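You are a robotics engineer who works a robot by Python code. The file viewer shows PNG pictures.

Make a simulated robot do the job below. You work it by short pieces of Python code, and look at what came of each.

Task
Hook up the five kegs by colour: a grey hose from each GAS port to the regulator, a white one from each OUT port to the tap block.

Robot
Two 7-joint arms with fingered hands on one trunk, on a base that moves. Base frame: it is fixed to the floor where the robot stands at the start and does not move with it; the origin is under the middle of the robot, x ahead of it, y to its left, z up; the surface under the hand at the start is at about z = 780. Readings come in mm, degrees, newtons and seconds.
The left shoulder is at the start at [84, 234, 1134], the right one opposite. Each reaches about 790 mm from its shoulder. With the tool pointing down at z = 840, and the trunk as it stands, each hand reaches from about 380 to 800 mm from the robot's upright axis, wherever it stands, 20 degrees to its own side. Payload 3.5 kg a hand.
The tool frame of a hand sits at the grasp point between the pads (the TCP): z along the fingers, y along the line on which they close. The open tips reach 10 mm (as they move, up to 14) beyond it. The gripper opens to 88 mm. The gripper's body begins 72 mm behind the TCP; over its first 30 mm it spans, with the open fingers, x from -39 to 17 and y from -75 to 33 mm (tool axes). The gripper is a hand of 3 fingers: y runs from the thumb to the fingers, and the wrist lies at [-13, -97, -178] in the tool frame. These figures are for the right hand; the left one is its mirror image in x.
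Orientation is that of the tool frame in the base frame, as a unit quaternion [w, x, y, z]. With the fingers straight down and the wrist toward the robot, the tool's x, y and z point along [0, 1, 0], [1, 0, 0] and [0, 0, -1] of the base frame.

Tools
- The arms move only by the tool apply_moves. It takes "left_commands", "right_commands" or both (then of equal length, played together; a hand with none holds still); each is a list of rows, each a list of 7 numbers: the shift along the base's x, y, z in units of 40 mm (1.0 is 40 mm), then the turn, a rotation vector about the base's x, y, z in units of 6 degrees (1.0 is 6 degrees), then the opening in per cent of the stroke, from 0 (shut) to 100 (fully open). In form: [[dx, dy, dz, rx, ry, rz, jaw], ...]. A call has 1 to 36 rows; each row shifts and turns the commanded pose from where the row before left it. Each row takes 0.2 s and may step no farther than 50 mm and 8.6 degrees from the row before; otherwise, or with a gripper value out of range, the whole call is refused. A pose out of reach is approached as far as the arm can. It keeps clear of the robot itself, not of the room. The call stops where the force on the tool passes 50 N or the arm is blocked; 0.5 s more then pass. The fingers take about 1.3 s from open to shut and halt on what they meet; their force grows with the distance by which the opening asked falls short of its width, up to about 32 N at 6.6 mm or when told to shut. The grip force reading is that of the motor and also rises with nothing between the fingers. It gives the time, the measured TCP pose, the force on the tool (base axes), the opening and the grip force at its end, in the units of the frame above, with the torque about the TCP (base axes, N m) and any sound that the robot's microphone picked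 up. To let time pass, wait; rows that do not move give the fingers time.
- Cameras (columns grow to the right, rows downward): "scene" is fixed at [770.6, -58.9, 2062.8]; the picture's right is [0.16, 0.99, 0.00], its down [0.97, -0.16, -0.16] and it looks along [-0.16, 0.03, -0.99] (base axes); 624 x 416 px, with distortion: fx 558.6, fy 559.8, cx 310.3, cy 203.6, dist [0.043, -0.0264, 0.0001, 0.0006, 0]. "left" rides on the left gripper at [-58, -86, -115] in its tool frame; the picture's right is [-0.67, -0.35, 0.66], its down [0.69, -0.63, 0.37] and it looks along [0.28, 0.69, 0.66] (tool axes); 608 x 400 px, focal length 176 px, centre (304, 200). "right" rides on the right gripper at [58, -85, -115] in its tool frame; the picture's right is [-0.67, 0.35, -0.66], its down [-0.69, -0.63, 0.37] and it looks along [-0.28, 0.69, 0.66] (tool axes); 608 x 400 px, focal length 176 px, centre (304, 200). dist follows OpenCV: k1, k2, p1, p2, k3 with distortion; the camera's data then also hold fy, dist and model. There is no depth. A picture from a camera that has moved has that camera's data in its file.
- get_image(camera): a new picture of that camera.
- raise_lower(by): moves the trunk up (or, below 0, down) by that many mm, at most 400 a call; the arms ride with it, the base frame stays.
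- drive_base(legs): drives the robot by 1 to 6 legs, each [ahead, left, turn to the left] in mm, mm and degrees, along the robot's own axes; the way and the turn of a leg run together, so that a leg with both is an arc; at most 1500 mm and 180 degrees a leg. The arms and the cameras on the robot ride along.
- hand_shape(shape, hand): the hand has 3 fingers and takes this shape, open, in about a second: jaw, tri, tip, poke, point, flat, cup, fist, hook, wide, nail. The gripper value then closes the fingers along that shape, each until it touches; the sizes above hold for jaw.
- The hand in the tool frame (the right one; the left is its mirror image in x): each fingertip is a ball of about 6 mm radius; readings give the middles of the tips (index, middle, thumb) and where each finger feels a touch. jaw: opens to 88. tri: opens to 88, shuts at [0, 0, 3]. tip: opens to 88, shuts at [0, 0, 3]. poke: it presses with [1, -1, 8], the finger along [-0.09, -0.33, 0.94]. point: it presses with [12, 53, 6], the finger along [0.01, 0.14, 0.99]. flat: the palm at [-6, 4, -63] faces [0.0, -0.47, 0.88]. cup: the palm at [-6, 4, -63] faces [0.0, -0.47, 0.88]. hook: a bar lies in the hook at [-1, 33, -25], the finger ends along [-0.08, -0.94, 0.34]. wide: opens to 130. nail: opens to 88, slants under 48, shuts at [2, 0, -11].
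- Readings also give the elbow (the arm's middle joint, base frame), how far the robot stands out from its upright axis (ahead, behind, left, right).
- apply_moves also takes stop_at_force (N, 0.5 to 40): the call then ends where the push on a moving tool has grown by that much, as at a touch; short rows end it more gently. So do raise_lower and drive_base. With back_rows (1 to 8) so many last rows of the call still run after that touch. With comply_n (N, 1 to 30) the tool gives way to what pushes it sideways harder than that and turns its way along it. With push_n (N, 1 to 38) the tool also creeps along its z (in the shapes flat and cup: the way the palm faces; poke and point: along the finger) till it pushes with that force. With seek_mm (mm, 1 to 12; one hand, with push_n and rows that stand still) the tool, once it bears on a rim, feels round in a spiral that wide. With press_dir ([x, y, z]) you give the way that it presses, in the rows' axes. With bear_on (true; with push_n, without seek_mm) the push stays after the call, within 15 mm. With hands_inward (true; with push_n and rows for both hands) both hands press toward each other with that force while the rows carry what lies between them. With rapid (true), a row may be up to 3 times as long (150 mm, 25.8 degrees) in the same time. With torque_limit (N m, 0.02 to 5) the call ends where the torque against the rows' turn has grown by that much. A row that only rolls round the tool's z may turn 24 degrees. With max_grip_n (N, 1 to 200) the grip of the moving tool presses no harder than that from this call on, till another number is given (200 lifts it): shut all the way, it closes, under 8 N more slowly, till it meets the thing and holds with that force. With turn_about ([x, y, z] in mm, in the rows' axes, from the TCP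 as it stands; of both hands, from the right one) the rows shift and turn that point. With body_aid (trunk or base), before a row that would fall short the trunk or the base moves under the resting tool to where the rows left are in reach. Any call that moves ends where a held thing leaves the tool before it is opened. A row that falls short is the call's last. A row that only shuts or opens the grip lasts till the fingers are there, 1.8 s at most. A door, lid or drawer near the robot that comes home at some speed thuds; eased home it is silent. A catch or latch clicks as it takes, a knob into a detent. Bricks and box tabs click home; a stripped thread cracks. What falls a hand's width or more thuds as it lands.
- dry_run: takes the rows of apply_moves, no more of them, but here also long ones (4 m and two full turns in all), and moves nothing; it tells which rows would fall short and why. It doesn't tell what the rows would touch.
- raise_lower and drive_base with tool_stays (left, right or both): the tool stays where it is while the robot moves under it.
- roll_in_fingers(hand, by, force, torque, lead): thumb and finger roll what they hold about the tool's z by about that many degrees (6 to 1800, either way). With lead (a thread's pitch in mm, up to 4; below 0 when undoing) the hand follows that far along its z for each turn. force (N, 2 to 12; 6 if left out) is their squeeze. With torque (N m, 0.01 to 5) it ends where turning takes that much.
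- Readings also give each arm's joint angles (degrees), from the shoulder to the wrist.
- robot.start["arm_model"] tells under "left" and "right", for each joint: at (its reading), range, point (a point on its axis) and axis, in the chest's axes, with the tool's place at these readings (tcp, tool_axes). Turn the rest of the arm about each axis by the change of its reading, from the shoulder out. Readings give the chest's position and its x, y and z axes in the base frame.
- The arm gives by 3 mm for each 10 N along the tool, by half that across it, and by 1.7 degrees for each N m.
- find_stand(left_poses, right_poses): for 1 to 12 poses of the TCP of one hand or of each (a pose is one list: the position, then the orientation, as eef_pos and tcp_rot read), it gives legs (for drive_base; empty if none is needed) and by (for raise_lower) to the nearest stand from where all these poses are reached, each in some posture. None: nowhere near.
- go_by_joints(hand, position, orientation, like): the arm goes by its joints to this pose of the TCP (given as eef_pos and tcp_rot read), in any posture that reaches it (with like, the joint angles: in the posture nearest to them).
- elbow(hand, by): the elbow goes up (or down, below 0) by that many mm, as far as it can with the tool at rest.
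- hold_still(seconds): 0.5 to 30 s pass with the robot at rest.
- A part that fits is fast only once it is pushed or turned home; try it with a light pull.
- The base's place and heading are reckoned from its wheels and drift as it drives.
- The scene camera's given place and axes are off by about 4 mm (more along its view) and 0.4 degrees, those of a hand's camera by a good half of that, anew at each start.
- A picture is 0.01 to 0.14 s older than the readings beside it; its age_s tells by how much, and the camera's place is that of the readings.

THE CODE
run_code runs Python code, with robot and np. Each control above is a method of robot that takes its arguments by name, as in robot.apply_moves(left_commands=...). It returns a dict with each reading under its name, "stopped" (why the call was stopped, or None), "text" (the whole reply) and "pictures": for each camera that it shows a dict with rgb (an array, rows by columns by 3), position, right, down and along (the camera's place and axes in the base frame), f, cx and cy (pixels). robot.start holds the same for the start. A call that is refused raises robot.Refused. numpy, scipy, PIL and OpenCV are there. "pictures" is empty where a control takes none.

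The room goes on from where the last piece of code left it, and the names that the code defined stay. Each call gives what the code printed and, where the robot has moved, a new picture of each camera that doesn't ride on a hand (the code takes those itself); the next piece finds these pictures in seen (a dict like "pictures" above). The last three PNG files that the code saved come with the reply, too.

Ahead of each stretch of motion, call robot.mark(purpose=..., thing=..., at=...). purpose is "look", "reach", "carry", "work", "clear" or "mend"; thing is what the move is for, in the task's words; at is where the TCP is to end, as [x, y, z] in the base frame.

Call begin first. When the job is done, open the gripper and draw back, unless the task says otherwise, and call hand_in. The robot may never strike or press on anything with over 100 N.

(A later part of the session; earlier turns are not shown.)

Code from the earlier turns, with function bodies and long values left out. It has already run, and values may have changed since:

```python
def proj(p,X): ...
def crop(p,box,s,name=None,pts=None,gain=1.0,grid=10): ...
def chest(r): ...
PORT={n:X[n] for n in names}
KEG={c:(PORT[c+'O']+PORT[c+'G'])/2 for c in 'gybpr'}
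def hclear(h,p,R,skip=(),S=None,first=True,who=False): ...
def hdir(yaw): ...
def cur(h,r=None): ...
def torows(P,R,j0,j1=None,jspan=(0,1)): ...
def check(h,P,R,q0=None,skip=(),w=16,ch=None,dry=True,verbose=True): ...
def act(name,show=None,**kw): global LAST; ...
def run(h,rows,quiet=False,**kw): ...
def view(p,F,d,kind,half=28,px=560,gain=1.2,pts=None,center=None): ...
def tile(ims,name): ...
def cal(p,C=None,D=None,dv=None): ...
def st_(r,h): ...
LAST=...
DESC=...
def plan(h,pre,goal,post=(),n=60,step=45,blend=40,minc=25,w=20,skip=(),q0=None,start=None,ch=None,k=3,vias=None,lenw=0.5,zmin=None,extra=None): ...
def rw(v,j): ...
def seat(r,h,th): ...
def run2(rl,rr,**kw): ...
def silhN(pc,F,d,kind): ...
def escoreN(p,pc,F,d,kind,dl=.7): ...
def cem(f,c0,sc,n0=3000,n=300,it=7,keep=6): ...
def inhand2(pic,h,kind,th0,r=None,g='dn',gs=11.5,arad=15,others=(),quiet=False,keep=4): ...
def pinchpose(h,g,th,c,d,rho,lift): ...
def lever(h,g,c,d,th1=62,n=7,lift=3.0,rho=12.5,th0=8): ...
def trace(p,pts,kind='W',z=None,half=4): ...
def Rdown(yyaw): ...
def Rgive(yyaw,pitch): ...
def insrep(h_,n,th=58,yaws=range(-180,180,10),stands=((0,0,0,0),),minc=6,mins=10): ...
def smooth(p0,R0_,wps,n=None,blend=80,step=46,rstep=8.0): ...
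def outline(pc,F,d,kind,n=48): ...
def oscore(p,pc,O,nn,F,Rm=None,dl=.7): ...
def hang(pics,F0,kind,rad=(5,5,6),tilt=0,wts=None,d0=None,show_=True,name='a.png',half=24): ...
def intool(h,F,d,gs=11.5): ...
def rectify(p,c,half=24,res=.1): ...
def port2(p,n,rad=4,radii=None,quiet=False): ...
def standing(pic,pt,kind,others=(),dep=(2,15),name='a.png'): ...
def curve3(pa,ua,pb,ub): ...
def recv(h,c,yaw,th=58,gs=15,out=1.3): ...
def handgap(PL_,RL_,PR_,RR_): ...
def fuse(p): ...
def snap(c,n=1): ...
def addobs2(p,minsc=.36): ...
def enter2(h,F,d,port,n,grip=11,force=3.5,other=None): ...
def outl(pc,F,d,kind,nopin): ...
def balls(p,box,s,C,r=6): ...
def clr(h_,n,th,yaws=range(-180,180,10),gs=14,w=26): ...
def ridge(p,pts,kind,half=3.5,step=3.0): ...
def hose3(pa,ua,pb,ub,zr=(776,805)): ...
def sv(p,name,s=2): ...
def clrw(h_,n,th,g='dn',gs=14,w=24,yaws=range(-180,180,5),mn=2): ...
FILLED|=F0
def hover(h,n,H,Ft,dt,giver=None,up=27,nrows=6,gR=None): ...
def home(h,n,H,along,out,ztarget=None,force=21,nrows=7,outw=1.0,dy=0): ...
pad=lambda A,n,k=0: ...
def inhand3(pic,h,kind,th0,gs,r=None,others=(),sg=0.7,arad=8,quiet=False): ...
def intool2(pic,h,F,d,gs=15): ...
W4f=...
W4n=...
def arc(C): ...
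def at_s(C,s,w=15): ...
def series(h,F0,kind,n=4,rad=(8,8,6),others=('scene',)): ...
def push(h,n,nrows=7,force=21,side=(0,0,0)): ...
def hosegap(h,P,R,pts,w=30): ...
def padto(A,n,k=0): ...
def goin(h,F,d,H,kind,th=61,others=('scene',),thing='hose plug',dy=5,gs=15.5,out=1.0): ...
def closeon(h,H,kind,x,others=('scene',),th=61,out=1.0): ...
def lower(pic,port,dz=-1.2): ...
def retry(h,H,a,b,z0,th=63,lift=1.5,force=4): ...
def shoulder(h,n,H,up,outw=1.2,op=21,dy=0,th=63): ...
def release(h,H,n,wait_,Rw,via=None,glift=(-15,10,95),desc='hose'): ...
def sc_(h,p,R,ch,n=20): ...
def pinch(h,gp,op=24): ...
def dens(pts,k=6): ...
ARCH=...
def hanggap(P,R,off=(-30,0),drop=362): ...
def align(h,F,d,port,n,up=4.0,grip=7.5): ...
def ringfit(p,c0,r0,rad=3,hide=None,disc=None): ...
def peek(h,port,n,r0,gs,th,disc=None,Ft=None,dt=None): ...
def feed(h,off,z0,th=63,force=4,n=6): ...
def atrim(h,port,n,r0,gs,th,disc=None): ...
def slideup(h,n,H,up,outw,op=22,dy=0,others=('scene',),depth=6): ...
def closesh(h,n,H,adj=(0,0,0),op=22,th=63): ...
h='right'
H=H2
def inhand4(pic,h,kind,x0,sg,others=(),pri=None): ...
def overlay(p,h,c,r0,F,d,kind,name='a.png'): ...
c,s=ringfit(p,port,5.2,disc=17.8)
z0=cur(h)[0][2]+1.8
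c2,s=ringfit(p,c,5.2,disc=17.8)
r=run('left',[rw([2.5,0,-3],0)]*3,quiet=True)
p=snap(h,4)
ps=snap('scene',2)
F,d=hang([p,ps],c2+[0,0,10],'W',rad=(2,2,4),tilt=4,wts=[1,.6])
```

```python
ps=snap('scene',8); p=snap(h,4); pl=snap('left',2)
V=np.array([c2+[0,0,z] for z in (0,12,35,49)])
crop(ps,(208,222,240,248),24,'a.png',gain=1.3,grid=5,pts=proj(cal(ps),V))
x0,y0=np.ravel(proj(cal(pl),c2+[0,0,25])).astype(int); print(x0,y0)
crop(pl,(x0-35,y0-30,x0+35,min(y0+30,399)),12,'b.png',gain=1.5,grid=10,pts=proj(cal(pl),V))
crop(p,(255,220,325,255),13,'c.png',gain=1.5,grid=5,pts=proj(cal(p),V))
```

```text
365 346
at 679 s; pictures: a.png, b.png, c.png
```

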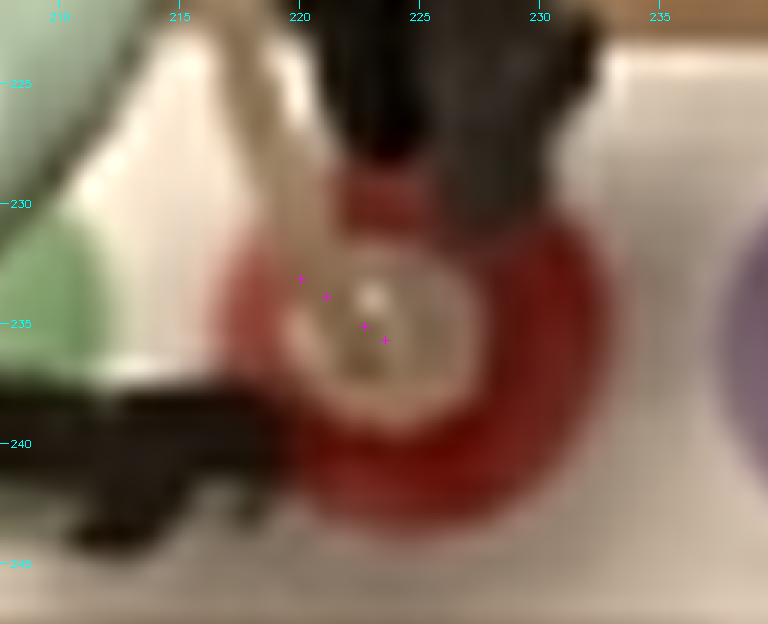

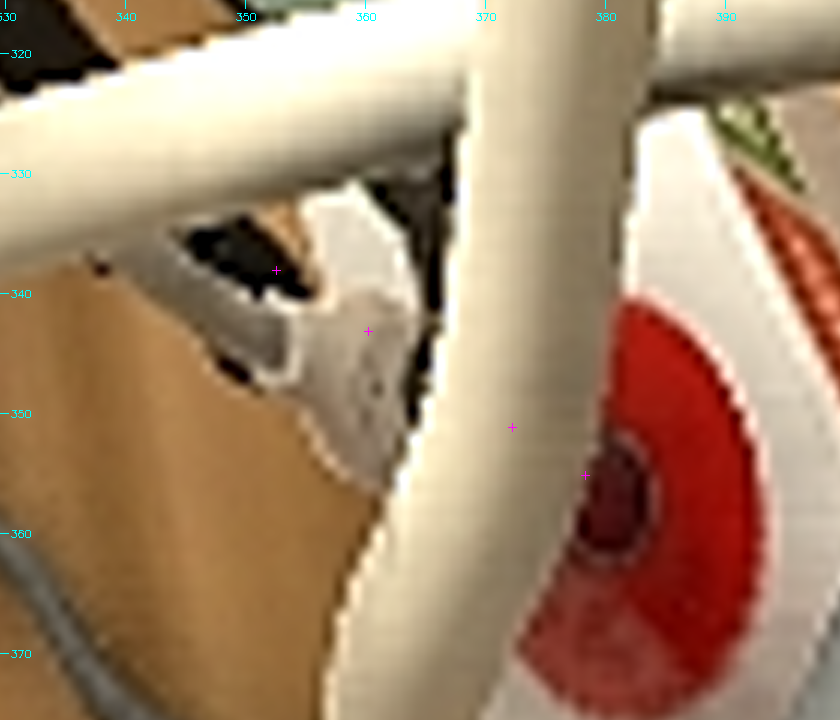

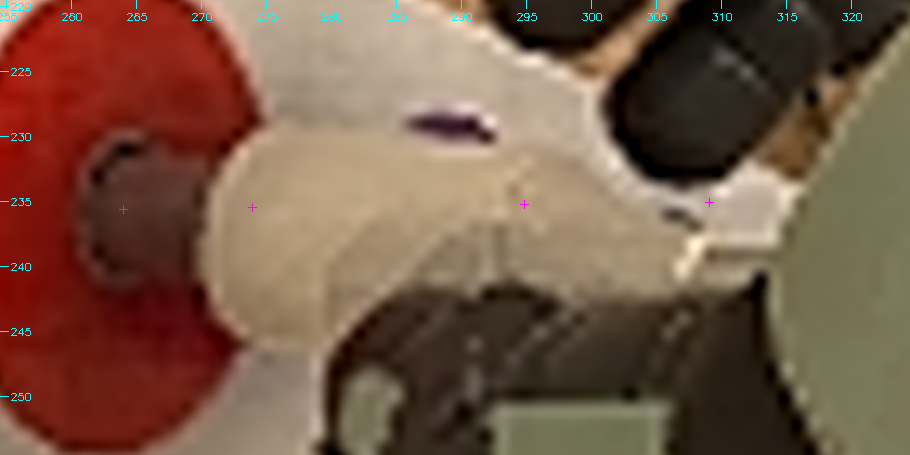

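```python
r=run('left',[rw([-1.6,-0.9,0],0)]*2,quiet=True); st_(r,'left')
ps=snap('scene',6); p=snap(h,4)
crop(ps,(208,222,240,248),24,'a.png',gain=1.3,grid=5,pts=proj(cal(ps),V))
crop(p,(255,220,325,255),13,'c.png',gain=1.5,grid=5,pts=proj(cal(p),V))
```

```text
t 679.6 None pos [523.3, -192.1, 1024.5] F [0.0, 0.1, 0.2] w 0.1 gf 11.8 touch None
at 680 s; pictures: scene, a.png, c.png
```

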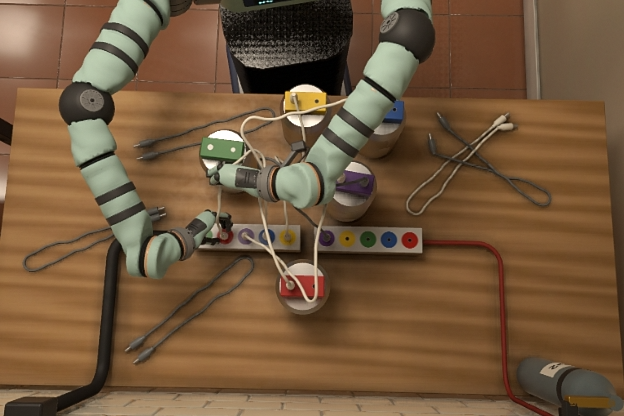

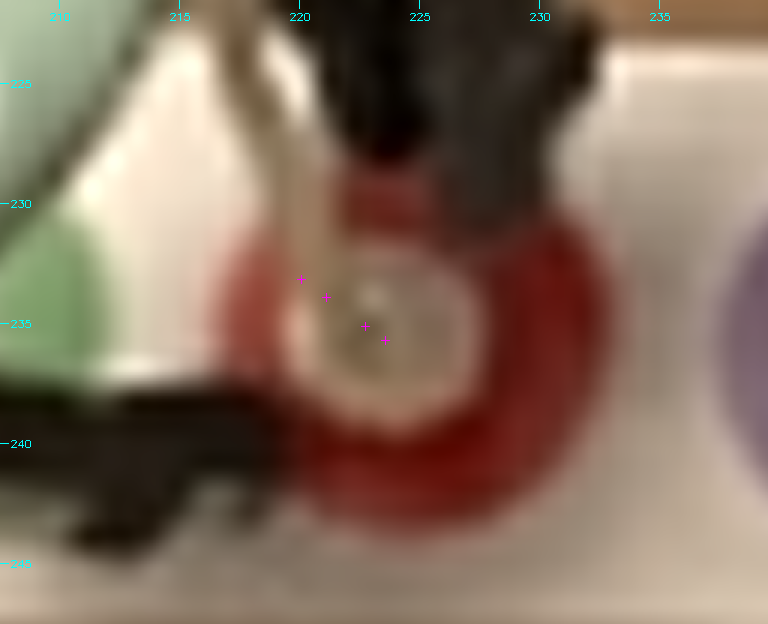

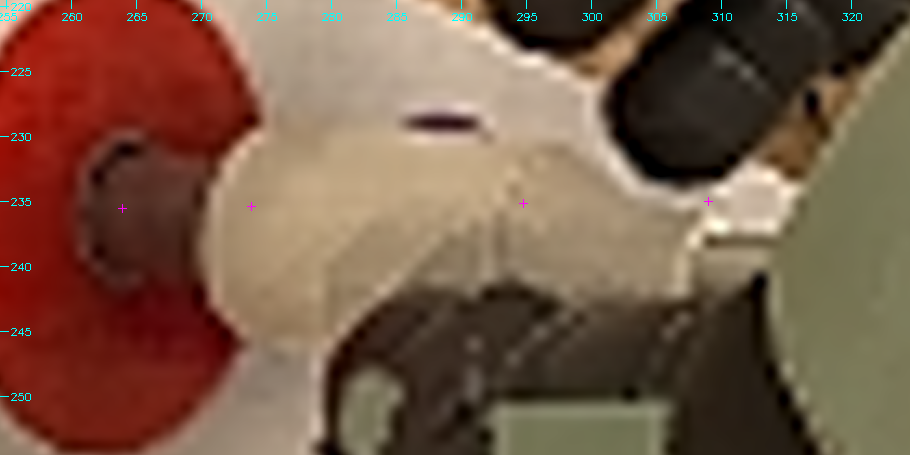

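```python
def closesh(h,n,H,adj=(0,0,0),op=22,th=63,grip=18):
    v=adj[0]*hdir(H)+adj[1]*cur(h)[1][:,1]+[0,0,adj[2]]
    if np.linalg.norm(v)>0: r=run(h,[rw(v,op)],quiet=True)
    r=run(h,[rw([0,0,0],0)],quiet=True,max_grip_n=grip)
    if r['stopped']: print(r['stopped'])
    if r[h+'_grip_force']<11.5: r=act('hold_still',seconds=0.5)
    st_(r,h); s_=seat(r,h,th); print('TCP over port %.1f'%(r[h+'_eef_pos'][2]-PORT[n][2])); T=np.array(r[h+'_fingertips'])
    p=snap(h,2); crop(p,(245,205,335,275) if h=='right' else (273,205,363,275),10,'b.png',gain=2.0,grid=5)
    return bool(s_ is not None and T[0,1]-T[2,1]>17 and T[1,1]-T[2,1]>14 and -5.6<s_[0]<1.2)
robot.mark(purpose='work',thing='push the plug home into '+DESC['Tr'],at=[603.,-223.,857.])
ok=closesh(h,'Tr',H,adj=(2.3,-1.0,1.8),th=68); print(ok)
```

```text
t 681.6 None pos [604.2, -222.1, 872.1] F [0.5, -0.1, 1.5] w 4.5 gf 15.8 touch [None, [-7.1, 7.0, 5.1], [1.4, -1.8, 1.5]] 
touch [None, [-7.1, 7.0, 5.1], [1.4, -1.8, 1.5]] tips [[6.0, -0.6], [-10.4, 10.3], [1.0, -4.7]]
TCP over port 41.8
False
at 682 s; pictures: scene, b.png
```

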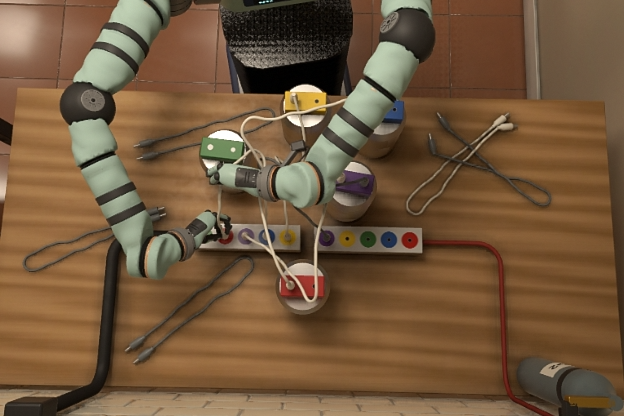

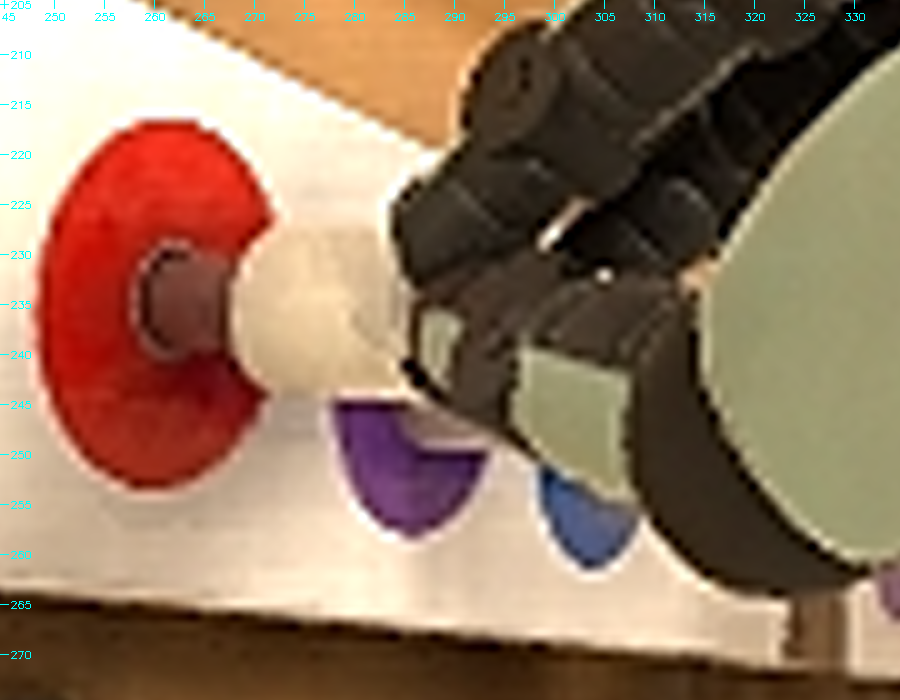

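```python
ps=snap('scene',6); p=snap(h,4); pl=snap('left',2)
crop(ps,(208,222,240,248),24,'a.png',gain=1.3,grid=5,pts=proj(cal(ps),V))
crop(pl,(330,316,400,376),12,'b.png',gain=1.5,grid=10,pts=proj(cal(pl),V))
print(LAST['right_fingertips']); p0,R0_=cur(h); print(p0, (p0+np.array(LAST['right_fingertips'])@R0_.T).round(1), R0_.round(2))
F,d=hang([p,ps],c2+[0,0,10],'W',rad=(2,2,4),tilt=6,wts=[1,.6]); tile([view(q,F,d,'W') for q in (p,ps)],'c.png')
```

```text
[[6.9, -0.6, 1.0], [-9.5, 10.3, 4.2], [2.0, -4.7, 2.2]]
[ 604.2 -222.1  872.1] [[ 600.7 -226.9  868.5]
 [ 603.  -207.5  872.5]
 [ 607.  -225.8  869.1]] [[-0.6 -0.8  0.2]
 [-0.7  0.6  0.3]
 [-0.4  0.1 -0.9]]
front [ 604.7 -219.3  841.7] d [-0.05, -0.01, -1.0] scores [0.28, 0.3]
at 682 s; pictures: b.png, a.png, c.png
```

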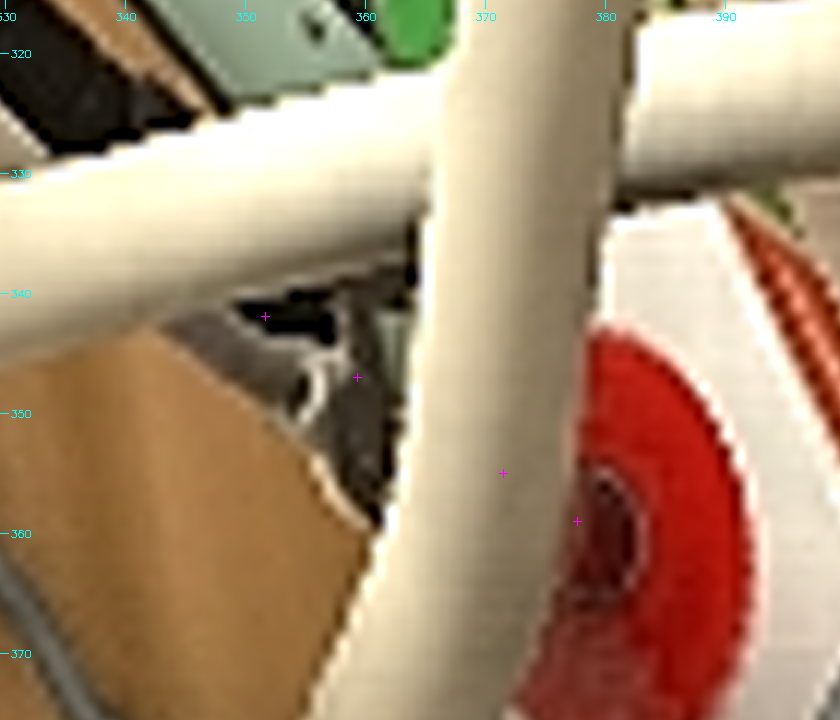

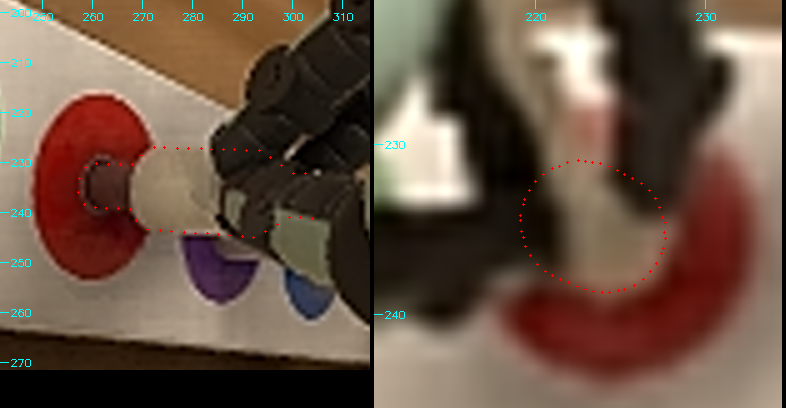

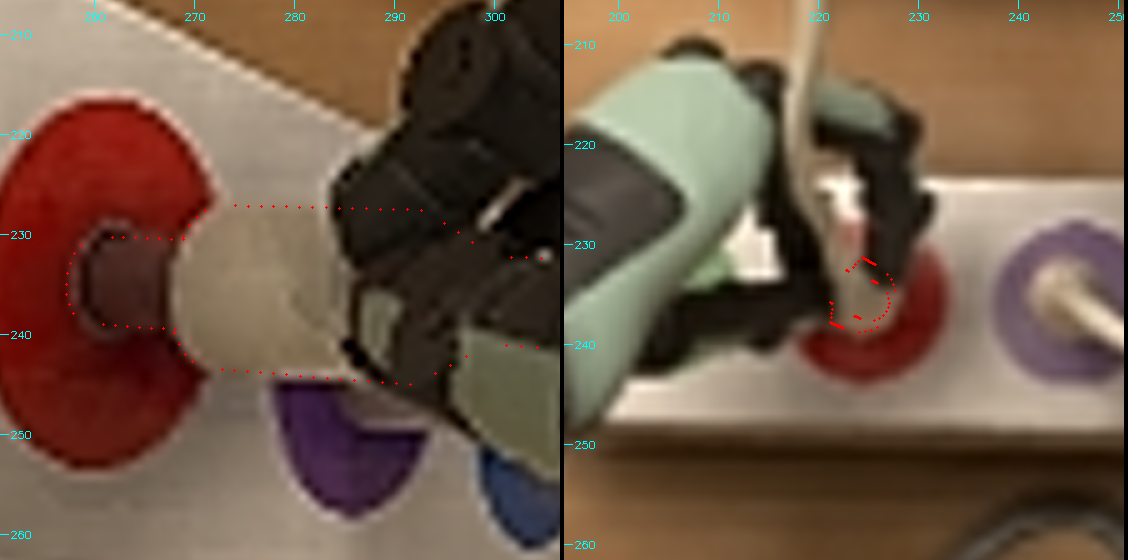

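```python
v=3.6*hdir(H)-1.3*cur(h)[1][:,1]; v[2]=-0.5
robot.mark(purpose='mend',thing='grip on the white plug in the red tap',at=[float(x) for x in cur(h)[0]+v])
r=run(h,[rw([0,0,0],22),rw(v,22)],quiet=True); st_(r,h)
ps=snap('scene',6); p=snap(h,4); crop(p,(245,205,335,275),10,'b.png',gain=2.0,grid=5)
F,d=hang([p,ps],np.array([604.7,-219.3,841.7]),'W',rad=(2,2,2),tilt=5,wts=[1,.6]); print(intool2(p,h,F,d,28)); tile([view(q,F,d,'W') for q in (p,ps)],'c.png')
```

```text
t 683.2 None pos [606.6, -221.0, 870.9] F [0.7, 0.2, 0.0] w 20.3 gf 0.0 touch None 
front [ 605.4 -219.1  842.9] d [-0.06, -0.07, -1.0] scores [0.32, 0.4]
plug in tool: along 25.7 out 1.0 y 2.1 theta 62.0
(np.float64(25.74013600458644), np.float64(1.024744059240741), np.float64(2.1170491764772144))
at 683 s; pictures: scene, b.png, a.png, c.png
```

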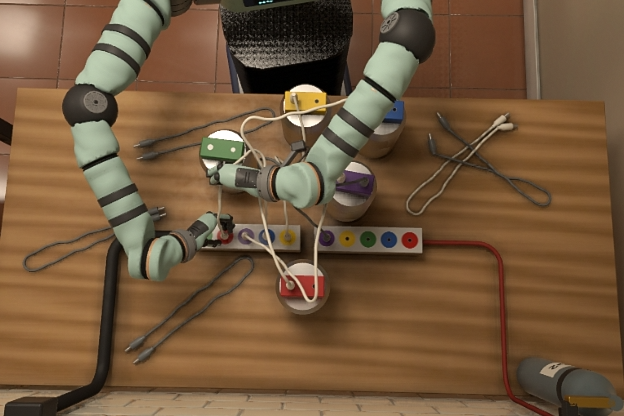

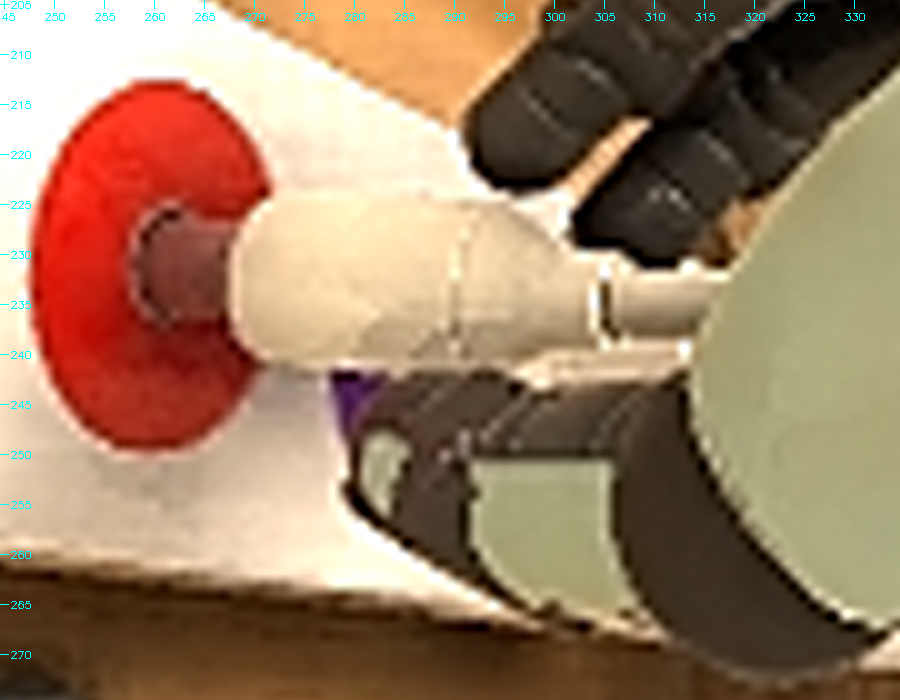

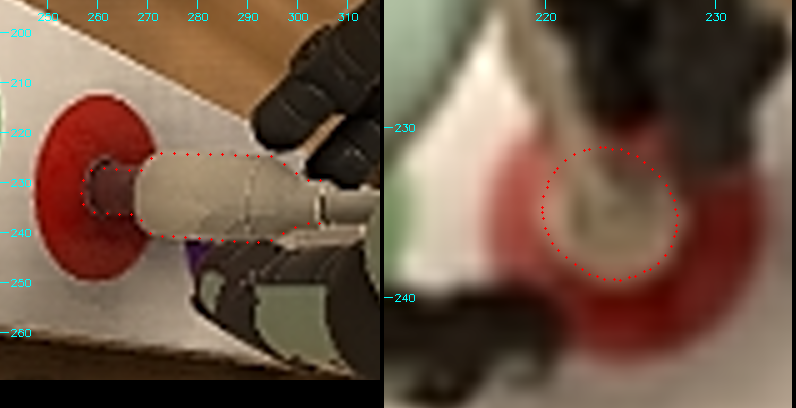

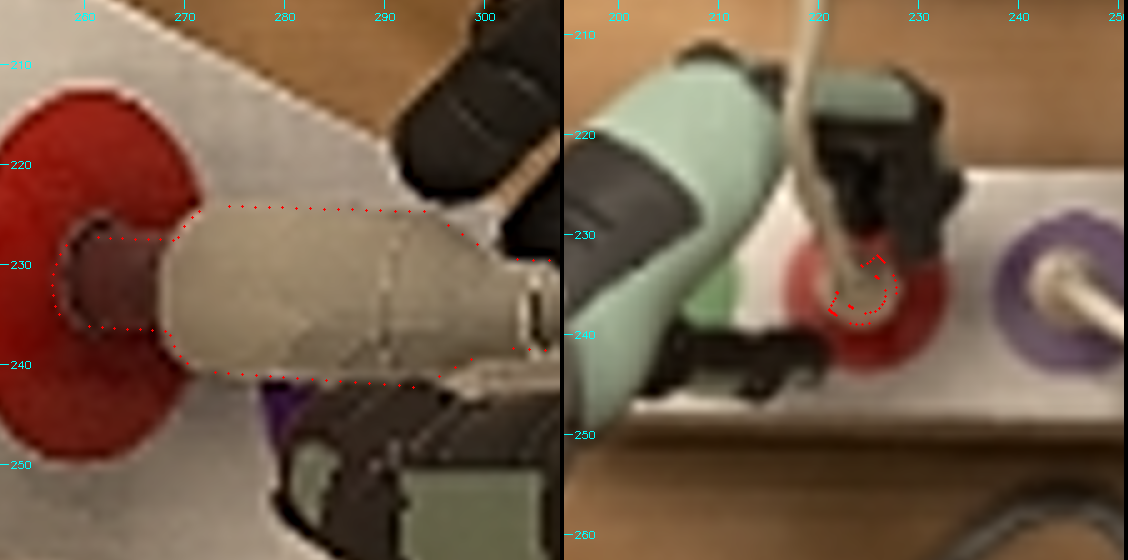

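```python
ok=closesh(h,'Tr',H,adj=(0.9,-0.6,0),th=68); print(ok)
```

```text
t 684.7 None pos [607.5, -221.4, 873.9] F [0.1, -0.2, 1.5] w 7.4 gf 12.9 touch [[4.8, 5.1, 4.3], [-5.6, 2.9, 3.0], [0.9, -7.8, 3.8]] 
t 684.7 gf 12.9 w 7.4 centre [-0.1 -0.8] ridges -5.4 1.9 tips y [ 10.1   6.6 -11.8]
TCP over port 43.6
True
at 685 s; pictures: scene, b.png
```

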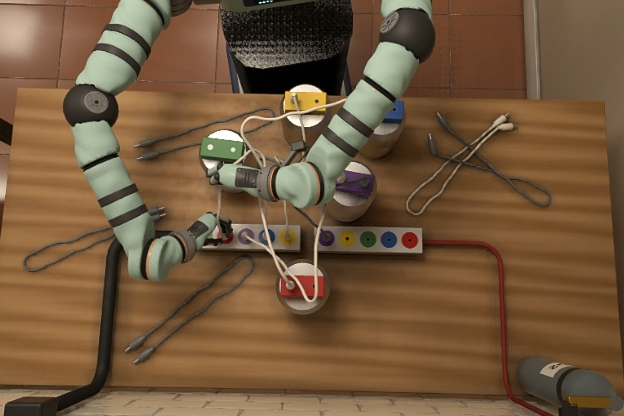

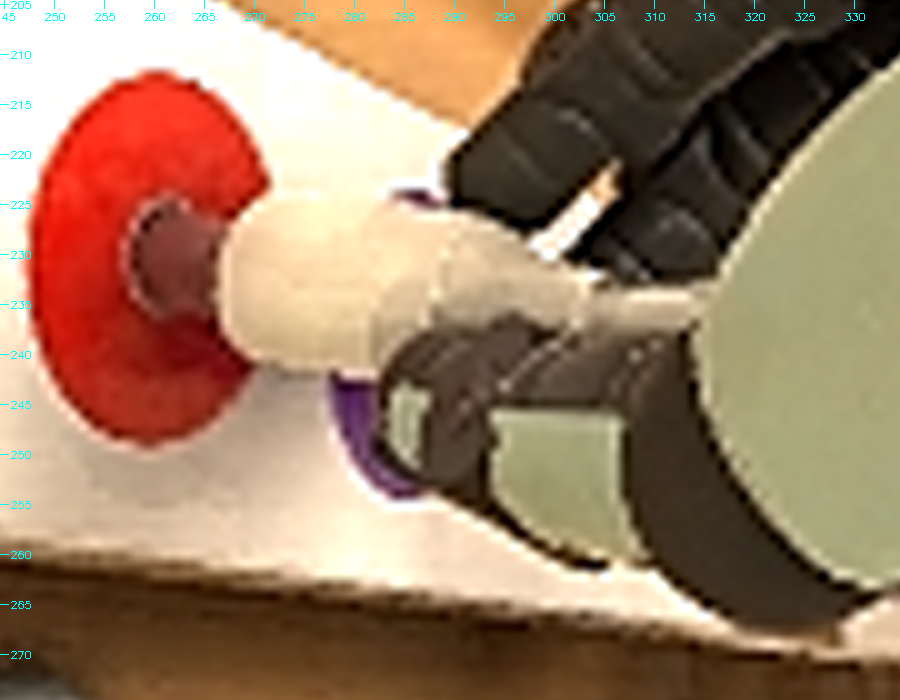

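```python
r=run(h,[rw([-3.6,-0.3,-0.5],0)],quiet=True); st_(r,h)
r=push(h,'Tr',9,force=21,side=(-0.3,-1.0,0)); seat(r,h,68)
p=snap(h,2); crop(p,(245,205,335,275),10,'b.png',gain=2.0,grid=5)
```

```text
t 685.4 None pos [603.7, -221.0, 870.4] F [-0.1, -0.6, 1.6] w 6.6 gf 15.4 touch [[3.3, 6.0, 3.3], [-6.6, 4.3, 3.3], [-1.2, -6.9, 5.0]] 
t 688.1 stopped in row 9 (right hand): the force on the tool changed by as much as was asked; the commanded pose now lies on the row's line, as far along as the tool got pos [604.0, -222.3, 858.8] F [-2.4, -2.0, 5.4] w 5.9 gf 16.8 touch [[3.1, 6.8, 4.3], [-6.8, 4.3, 3.0], [-0.7, -6.9, 3.7]] snap
went 11.6 TCP over port 28.5
t 688.1 gf 16.8 w 5.9 centre [-0.3  0.1] ridges -7.3 0.4 tips y [ 9.9  4.8 -9.7]
at 688 s; pictures: scene, b.png
```

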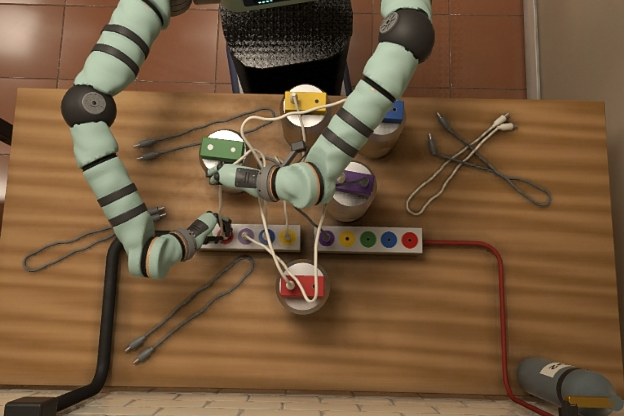

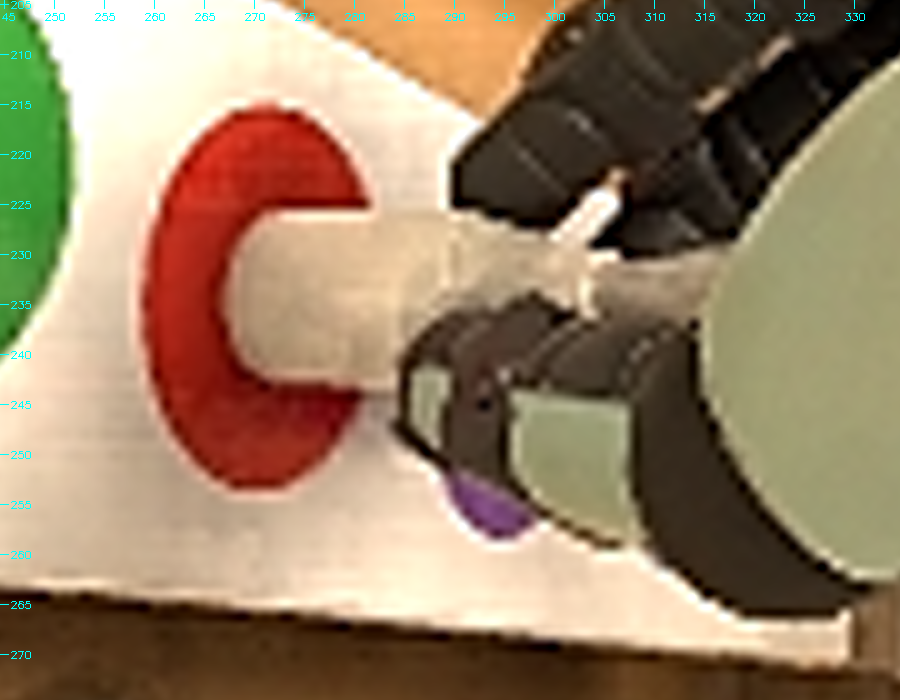

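```python
FILLED.add('Tr'); ch=chest(LAST); gO=PORT['gO']
for Hh in (0,20,35,50,65,80):
    pr,Rr=recv('right',gO+[0,0,45],Hh,th=61); pi_,Ri_=recv('right',gO,Hh,th=65); wt=pr-80*hdir(Hh)+[0,0,42]
    print(Hh,sc_('right',wt,Rr,ch),sc_('right',pr,Rr,ch),sc_('right',pi_,Ri_,ch),hclear('right',pi_,Ri_,skip=('gO',),first=False,who=True),[int(min(hosegap('right',[pr,pi_],[Rr,Ri_],ARCH[k],34))) for k in ARCH])
ps=snap('scene',4); crop(ps,(180,80,400,320),4,'a.png',gain=1.2,grid=20)
```

```text
0 12/j4=132 20/j4=124 19/j4=125 (22.2, 'kegg', [2.0, -21.0, -16.0]) [34, 185, 89]
20 20/j4=124 25/j4=116 22/j4=122 (22.2, 'kegg', [2.0, -21.0, -16.0]) [41, 192, 94]
35 30/j4=114 30/j4=114 28/j4=116 (22.0, 'kegg', [2.0, -21.0, -16.0]) [48, 187, 97]
50 30/j4=109 30/j4=107 30/j4=109 (21.9, 'kegg', [2.0, -21.0, -16.0]) [56, 182, 102]
65 30/j4=99 30/j4=101 30/j4=103 (21.9, 'kegg', [2.0, -21.0, -16.0]) [65, 178, 107]
80 6/j4=89 30/j4=96 30/j4=99 (22.0, 'kegg', [2.0, -21.0, -16.0]) [71, 175, 112]
at 688 s; pictures: a.png
```

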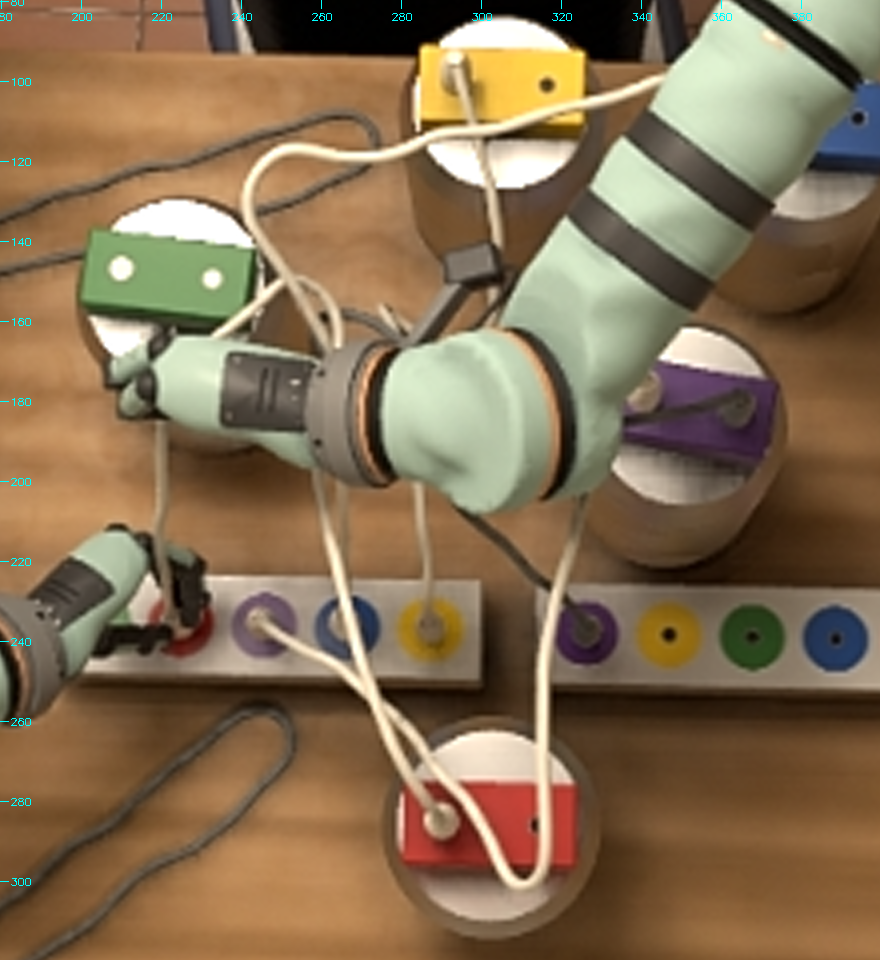

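```python
H3=50; pr,Rr=recv('right',gO+[0,0,45],H3,th=61); waitR=pr-90*hdir(H3)+[0,0,42]; print(waitR)
r=release('right',H,'Tr',waitR,Rr,via=(520,-300,990),glift=(10,25,120),desc='white hose of the red keg')
r=act('hold_still',seconds=1.0)
ps=snap('scene',4); crop(ps,(180,80,400,320),4,'a.png',gain=1.2,grid=20); sv(snap('right'),'b.png')
```

```text
[ 382.4 -276.6 1078.6]
t 689.2 None pos [605.2, -221.6, 858.9] F [1.2, 0.1, 0.2] w 27.0 gf 0.0 touch None 
rows 13 hand clear (24.4, 'plugTp', [-10.0, 35.0, -17.0]) at 0 | sim err 0 margin 27 arm clear 128@0 minJ6 100 end [ 143.  108. -102.  111.  -58.  111.   32.] elbow [ 162. -516. 1153.]
  dry: every row is in reach
t 692.3 None pos [533.5, -166.2, 1142.7] F [-0.7, -0.1, 0.5] w 83.3 gf 0.1 touch None 
t 692.3 None pos [380.6, -276.4, 1079.1] F [-0.2, 0.2, -0.3] w 28.0 gf 0.1 touch None
at 693 s; pictures: scene, a.png, b.png
```

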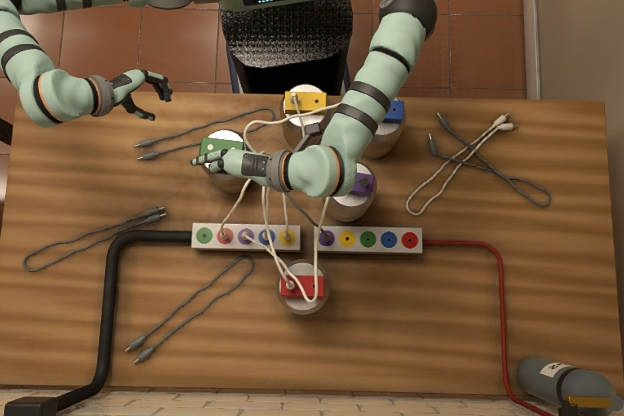

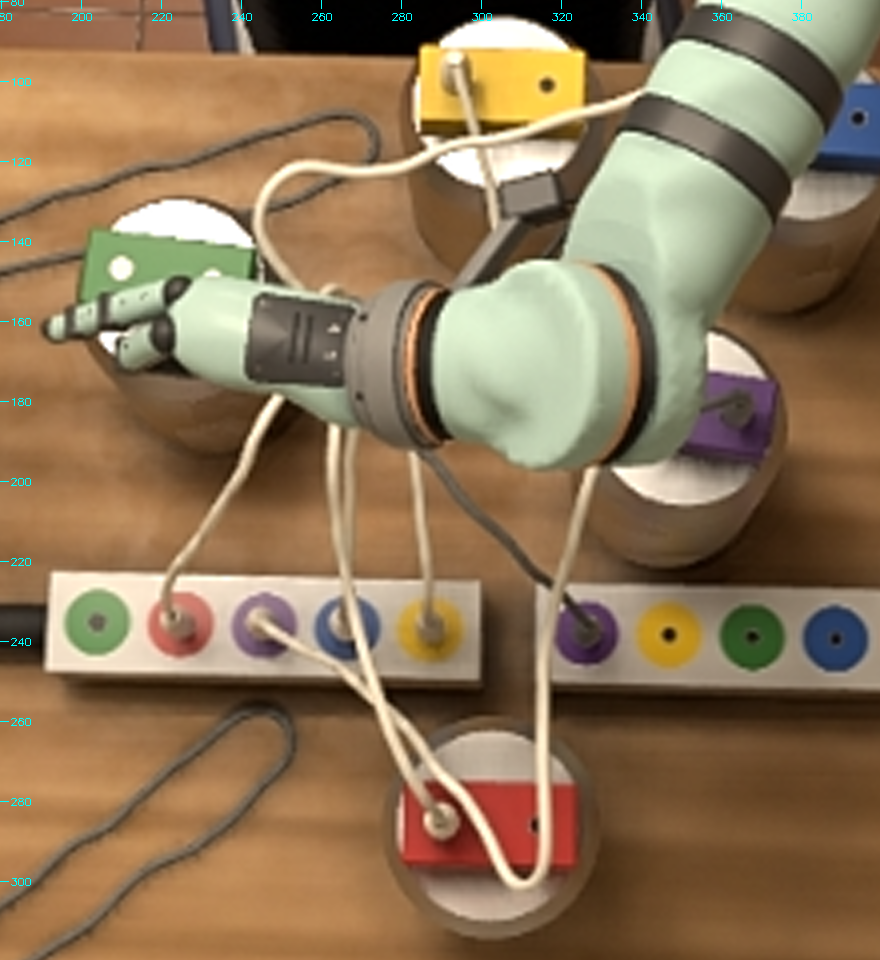

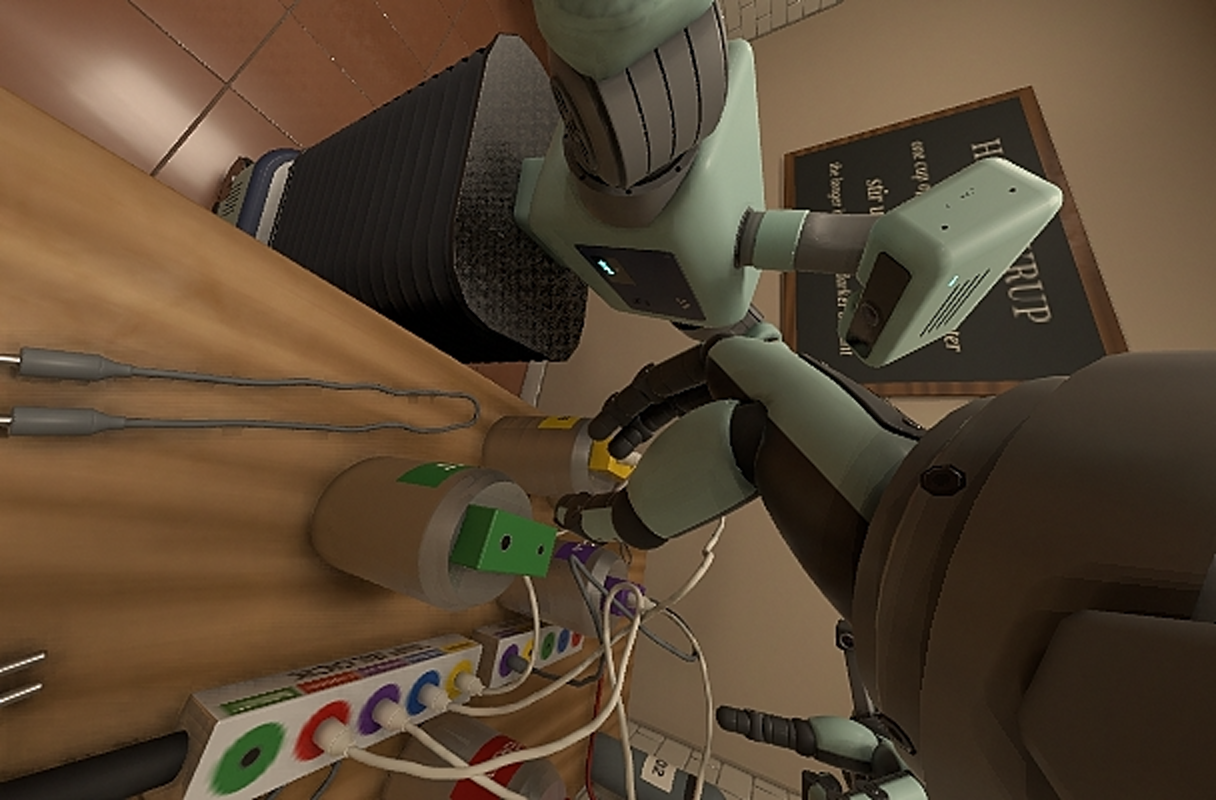

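```python
ps=snap('scene',8); crop(ps,(370,95,570,235),6,'a.png',gain=1.2,grid=10)
print(np.array(W4f)[::8].round(),np.array(W4n)[::8].round()); print(KEG)
```

```text
[[454. 447. 784.]
 [589. 255. 784.]] [[443. 437. 784.]
 [560. 234. 784.]]
{'g': array([ 448.4, -183.5,  973.9]), 'y': array([377.9,  -2. , 973.9]), 'b': array([419.4, 150. , 973.9]), 'p': array([556.7,  62.5, 973.9]), 'r': array([743.1, -67.9, 973.9])}
at 693 s; pictures: a.png
```

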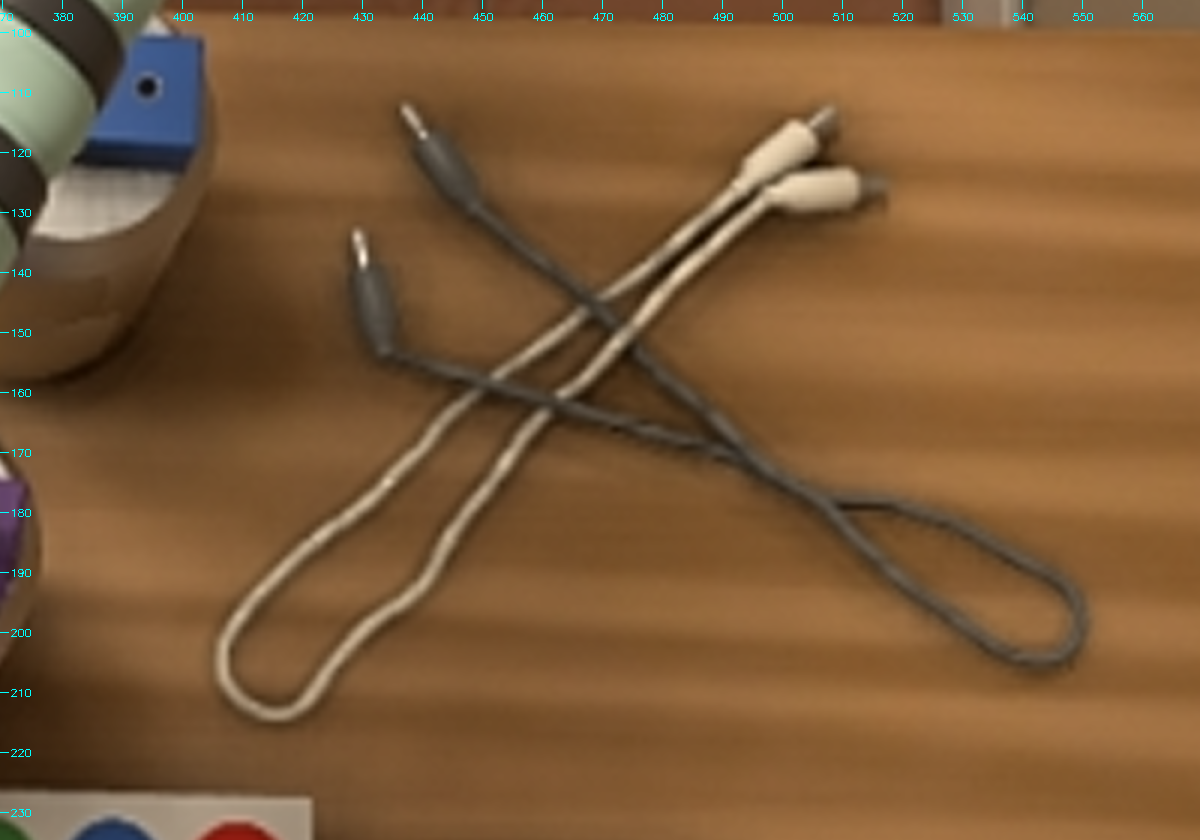

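```python
W4f,uf=trace(ps,[(497,128),(490,134),(483,141),(478,147),(470,155),(466,159),(459,165),(454,172),(449,179),(444,186),(440,192),(434,196),(428,202),(424,207),(420,212)],'W',half=3)
W4n,un=trace(ps,[(492,126),(485,132),(478,138),(472,142),(463,149),(457,153),(447,162),(441,167),(435,174),(429,180),(422,185),(415,191),(409,198)],'W',half=3)
print(np.c_[W4f,arc(W4f)].round()); print(np.c_[W4n,arc(W4n)].round())
ch=chest(LAST)
for s in (160,175,190,205,220):
    pin,a=at_s(W4f,s); gap=np.linalg.norm(dens(W4n)[:,:2]-pin[:2],axis=1).min() if callable(dens) else 0
    print(s,pin.round(),'dir to plug %.0f'%a,'gap %.0f'%gap)
    for psi in (a-90,a+90):
        R=Rdown(psi); gp=pin-R@[-1.8,-0.5,-8]; gp[2]=775
        print('   psi %.0f'%psi,sc_('left',gp,R,ch),sc_('left',gp+[0,0,60],R,ch),hclear('left',gp,R,skip=('table',),who=True))
```

```text
[[450. 443. 784.   0.]
 [462. 424. 784.  23.]
 [475. 404. 784.  47.]
 [487. 389. 784.  66.]
 [503. 367. 784.  93.]
 [511. 356. 784. 107.]
 [523. 337. 784. 129.]
 [537. 322. 784. 150.]
 [551. 306. 784. 170.]
 [566. 292. 784. 191.]
 [579. 281. 784. 208.]
 [587. 266. 784. 225.]
 [597. 248. 784. 245.]
 [607. 237. 784. 260.]
 [617. 226. 784. 276.]]
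[[445. 433. 784.   0.]
 [456. 414. 784.  22.]
 [468. 395. 784.  45.]
 [476. 379. 784.  62.]
 [489. 355. 784.  90.]
 [496. 339. 784. 107.]
 [511. 311. 784. 140.]
 [522. 295. 784. 158.]
 [535. 278. 784. 180.]
 [546. 261. 784. 201.]
 [555. 243. 784. 221.]
 [567. 224. 784. 243.]
 [581. 207. 784. 265.]]
160 [544. 314. 784.] dir to plug 133 gap 29
   psi 43 13/j4=116 22/j4=118 (21.4, 'kegb', [13.0, -97.0, -178.0])
   psi 223 30/j4=61 30/j4=65 (105.6, 'kegb', [6.0, 25.0, -74.0])
175 [554. 303. 784.] dir to plug 134 gap 31
   psi 44 10/j4=113 18/j4=116 (15.1, 'kegb', [13.0, -97.0, -178.0])
   psi 224 30/j4=58 30/j4=62 (104.2, 'kegb', [6.0, 25.0, -74.0])
190 [565. 293. 784.] dir to plug 137 gap 33
   psi 47 8/j4=109 16/j4=113 (11.2, 'kegb', [13.0, -97.0, -178.0])
   psi 227 30/j4=56 30/j4=59 (95.1, 'reg', [9.0, -15.0, -91.0])
205 [576. 283. 784.] dir to plug 131 gap 37
   psi 41 9/j4=107 17/j4=111 (13.8, 'kegb', [13.0, -97.0, -178.0])
   psi 221 30/j4=48 30/j4=52 (79.5, 'reg', [9.0, -15.0, -91.0])
220 [584. 270. 784.] dir to plug 121 gap 38
   psi 31 10/j4=108 18/j4=111 (15.4, 'kegb', [13.0, -97.0, -178.0])
   psi 211 30/j4=41 30/j4=46 (63.7, 'reg', [10.0, -35.0, -100.0])
at 693 s; pictures: none, as the robot has not moved
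```

```python
pin,a=at_s(W4f,188); psiP=a+90-360; RP=Rdown(psiP); gp=pin-RP@[-1.8,-0.5,-8]; gp[2]=775; print(pin,psiP,gp)
Tg=PORT['Tg']
for psi in (-90,-60,-30):
    print('ph1',psi,[(pit,sc_('left',gO+[0,0,45+374]-30*hdir(psi+90),Rgive(psi,pit),ch)) for pit in (40,55,70,85)])
for psi in (-45,-20,0,20):
    print('ph2',psi,[(pit,sc_('left',Tg+[0,0,70+190]-102*hdir(psi-90),Rgive(psi,pit),ch)) for pit in (15,30,45,60)])
P,R=plan('left',[(np.array([520,-60,1190.]),Rgive(-108,25))],[(gp+[0,0,110],RP),(gp+[0,0,34],RP)],post=[(gp,RP)],n=60,extra=lambda P,R:max(30-hosegap('left',P,R,ARCH[k],60).min() for k in ('W1','W5','G5')))
check('left',P,R,w=30); print(P[::2].round())
```

```text
[563.6 294.  783.6] -133.18633297645508 [564.6 292.4 775. ]
ph1 -90 [(40, '21/j4=44'), (55, '30/j4=65'), (70, '30/j4=78'), (85, '30/j4=85')]
ph1 -60 [(40, '25/j4=60'), (55, '24/j4=78'), (70, '30/j4=90'), (85, '30/j4=95')]
ph1 -30 [(40, '4/j4=49'), (55, '19/j4=69'), (70, '23/j4=82'), (85, '21/j4=88')]
ph2 -45 [(15, '15/j4=23'), (30, '30/j4=57'), (45, '30/j4=70'), (60, '24/j4=76')]
ph2 -20 [(15, '26/j4=56'), (30, '30/j4=74'), (45, '25/j4=85'), (60, '17/j4=89')]
ph2 0 [(15, '20/j4=59'), (30, '23/j4=73'), (45, '25/j4=81'), (60, '6/j4=84')]
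ph2 20 [(15, '7/j4=47'), (30, '8/j4=57'), (45, '9/j4=64'), (60, '5/j4=67')]
  cand 21 score 5 rows 17 margin 13/14 arm 70 viol -9 dq 16 j6 79 err 0 [114, 55, -133, 58, -46, 102, 12]
  cand 22 score 3 rows 17 margin 11/12 arm 70 viol -9 dq 9 j6 79 err 0 [115, 54, -135, 58, -44, 102, 12]
  cand 3 score 3 rows 17 margin 10/12 arm 70 viol -9 dq 11 j6 79 err 0 [115, 54, -135, 58, -44, 102, 12]
rows 17 hand clear (34.4, 'table', [-2.0, -26.0, -16.0]) at 17 | sim err 0 margin 13 arm clear 62@0 minJ6 82 end [ 114.   55. -133.   58.  -46.  102.   12.] elbow [ 382.  365. 1112.]
  dry: every row is in reach
[[ 533. -166. 1143.]
 [ 527. -118. 1164.]
 [ 525.  -32. 1182.]
 [ 541.   53. 1160.]
 [ 553.  131. 1123.]
 [ 557.  182. 1050.]
 [ 560.  232.  976.]
 [ 564.  280.  901.]
 [ 565.  292.  825.]]
at 693 s; pictures: scene
```

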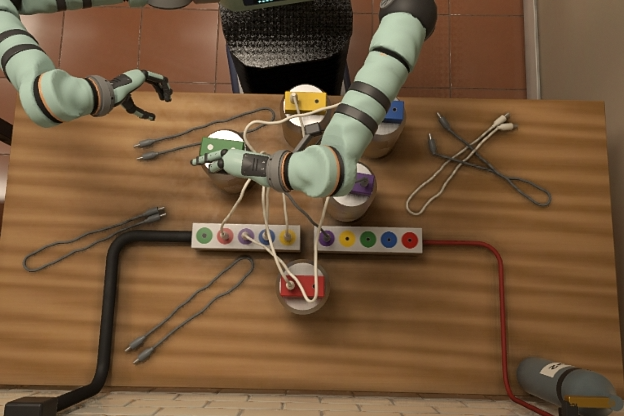

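```python
robot.mark(purpose='reach',thing='last white hose',at=[float(v) for v in gp])
r=run('left',torows(P,R,100,23,jspan=(0,.6)),quiet=True); st_(r,'left'); print(r['left_joint angles'],r['left_fingertips'])
pl=snap('left',3); pc=cal(pl); x0,y0=np.ravel(proj(pc,pin)).astype(int); print(x0,y0)
crop(pl,(x0-70,y0-55,x0+70,y0+45),8,'a.png',gain=1.5,grid=10,pts=proj(pc,np.r_[W4f[5:13],[pin],W4n[5:12]]))
```

```text
t 697.2 None pos [564.7, 293.7, 811.3] F [0.4, -1.3, -0.2] w 20.5 gf 0.1 touch None 
[111.3, 59.0, -122.3, 60.6, -55.5, 103.9, 17.1] [[-2.1, 16.3, -9.6], [7.0, -2.5, -39.7], [-2.1, -16.3, -11.9]]
332 237
at 697 s; pictures: scene, a.png
```

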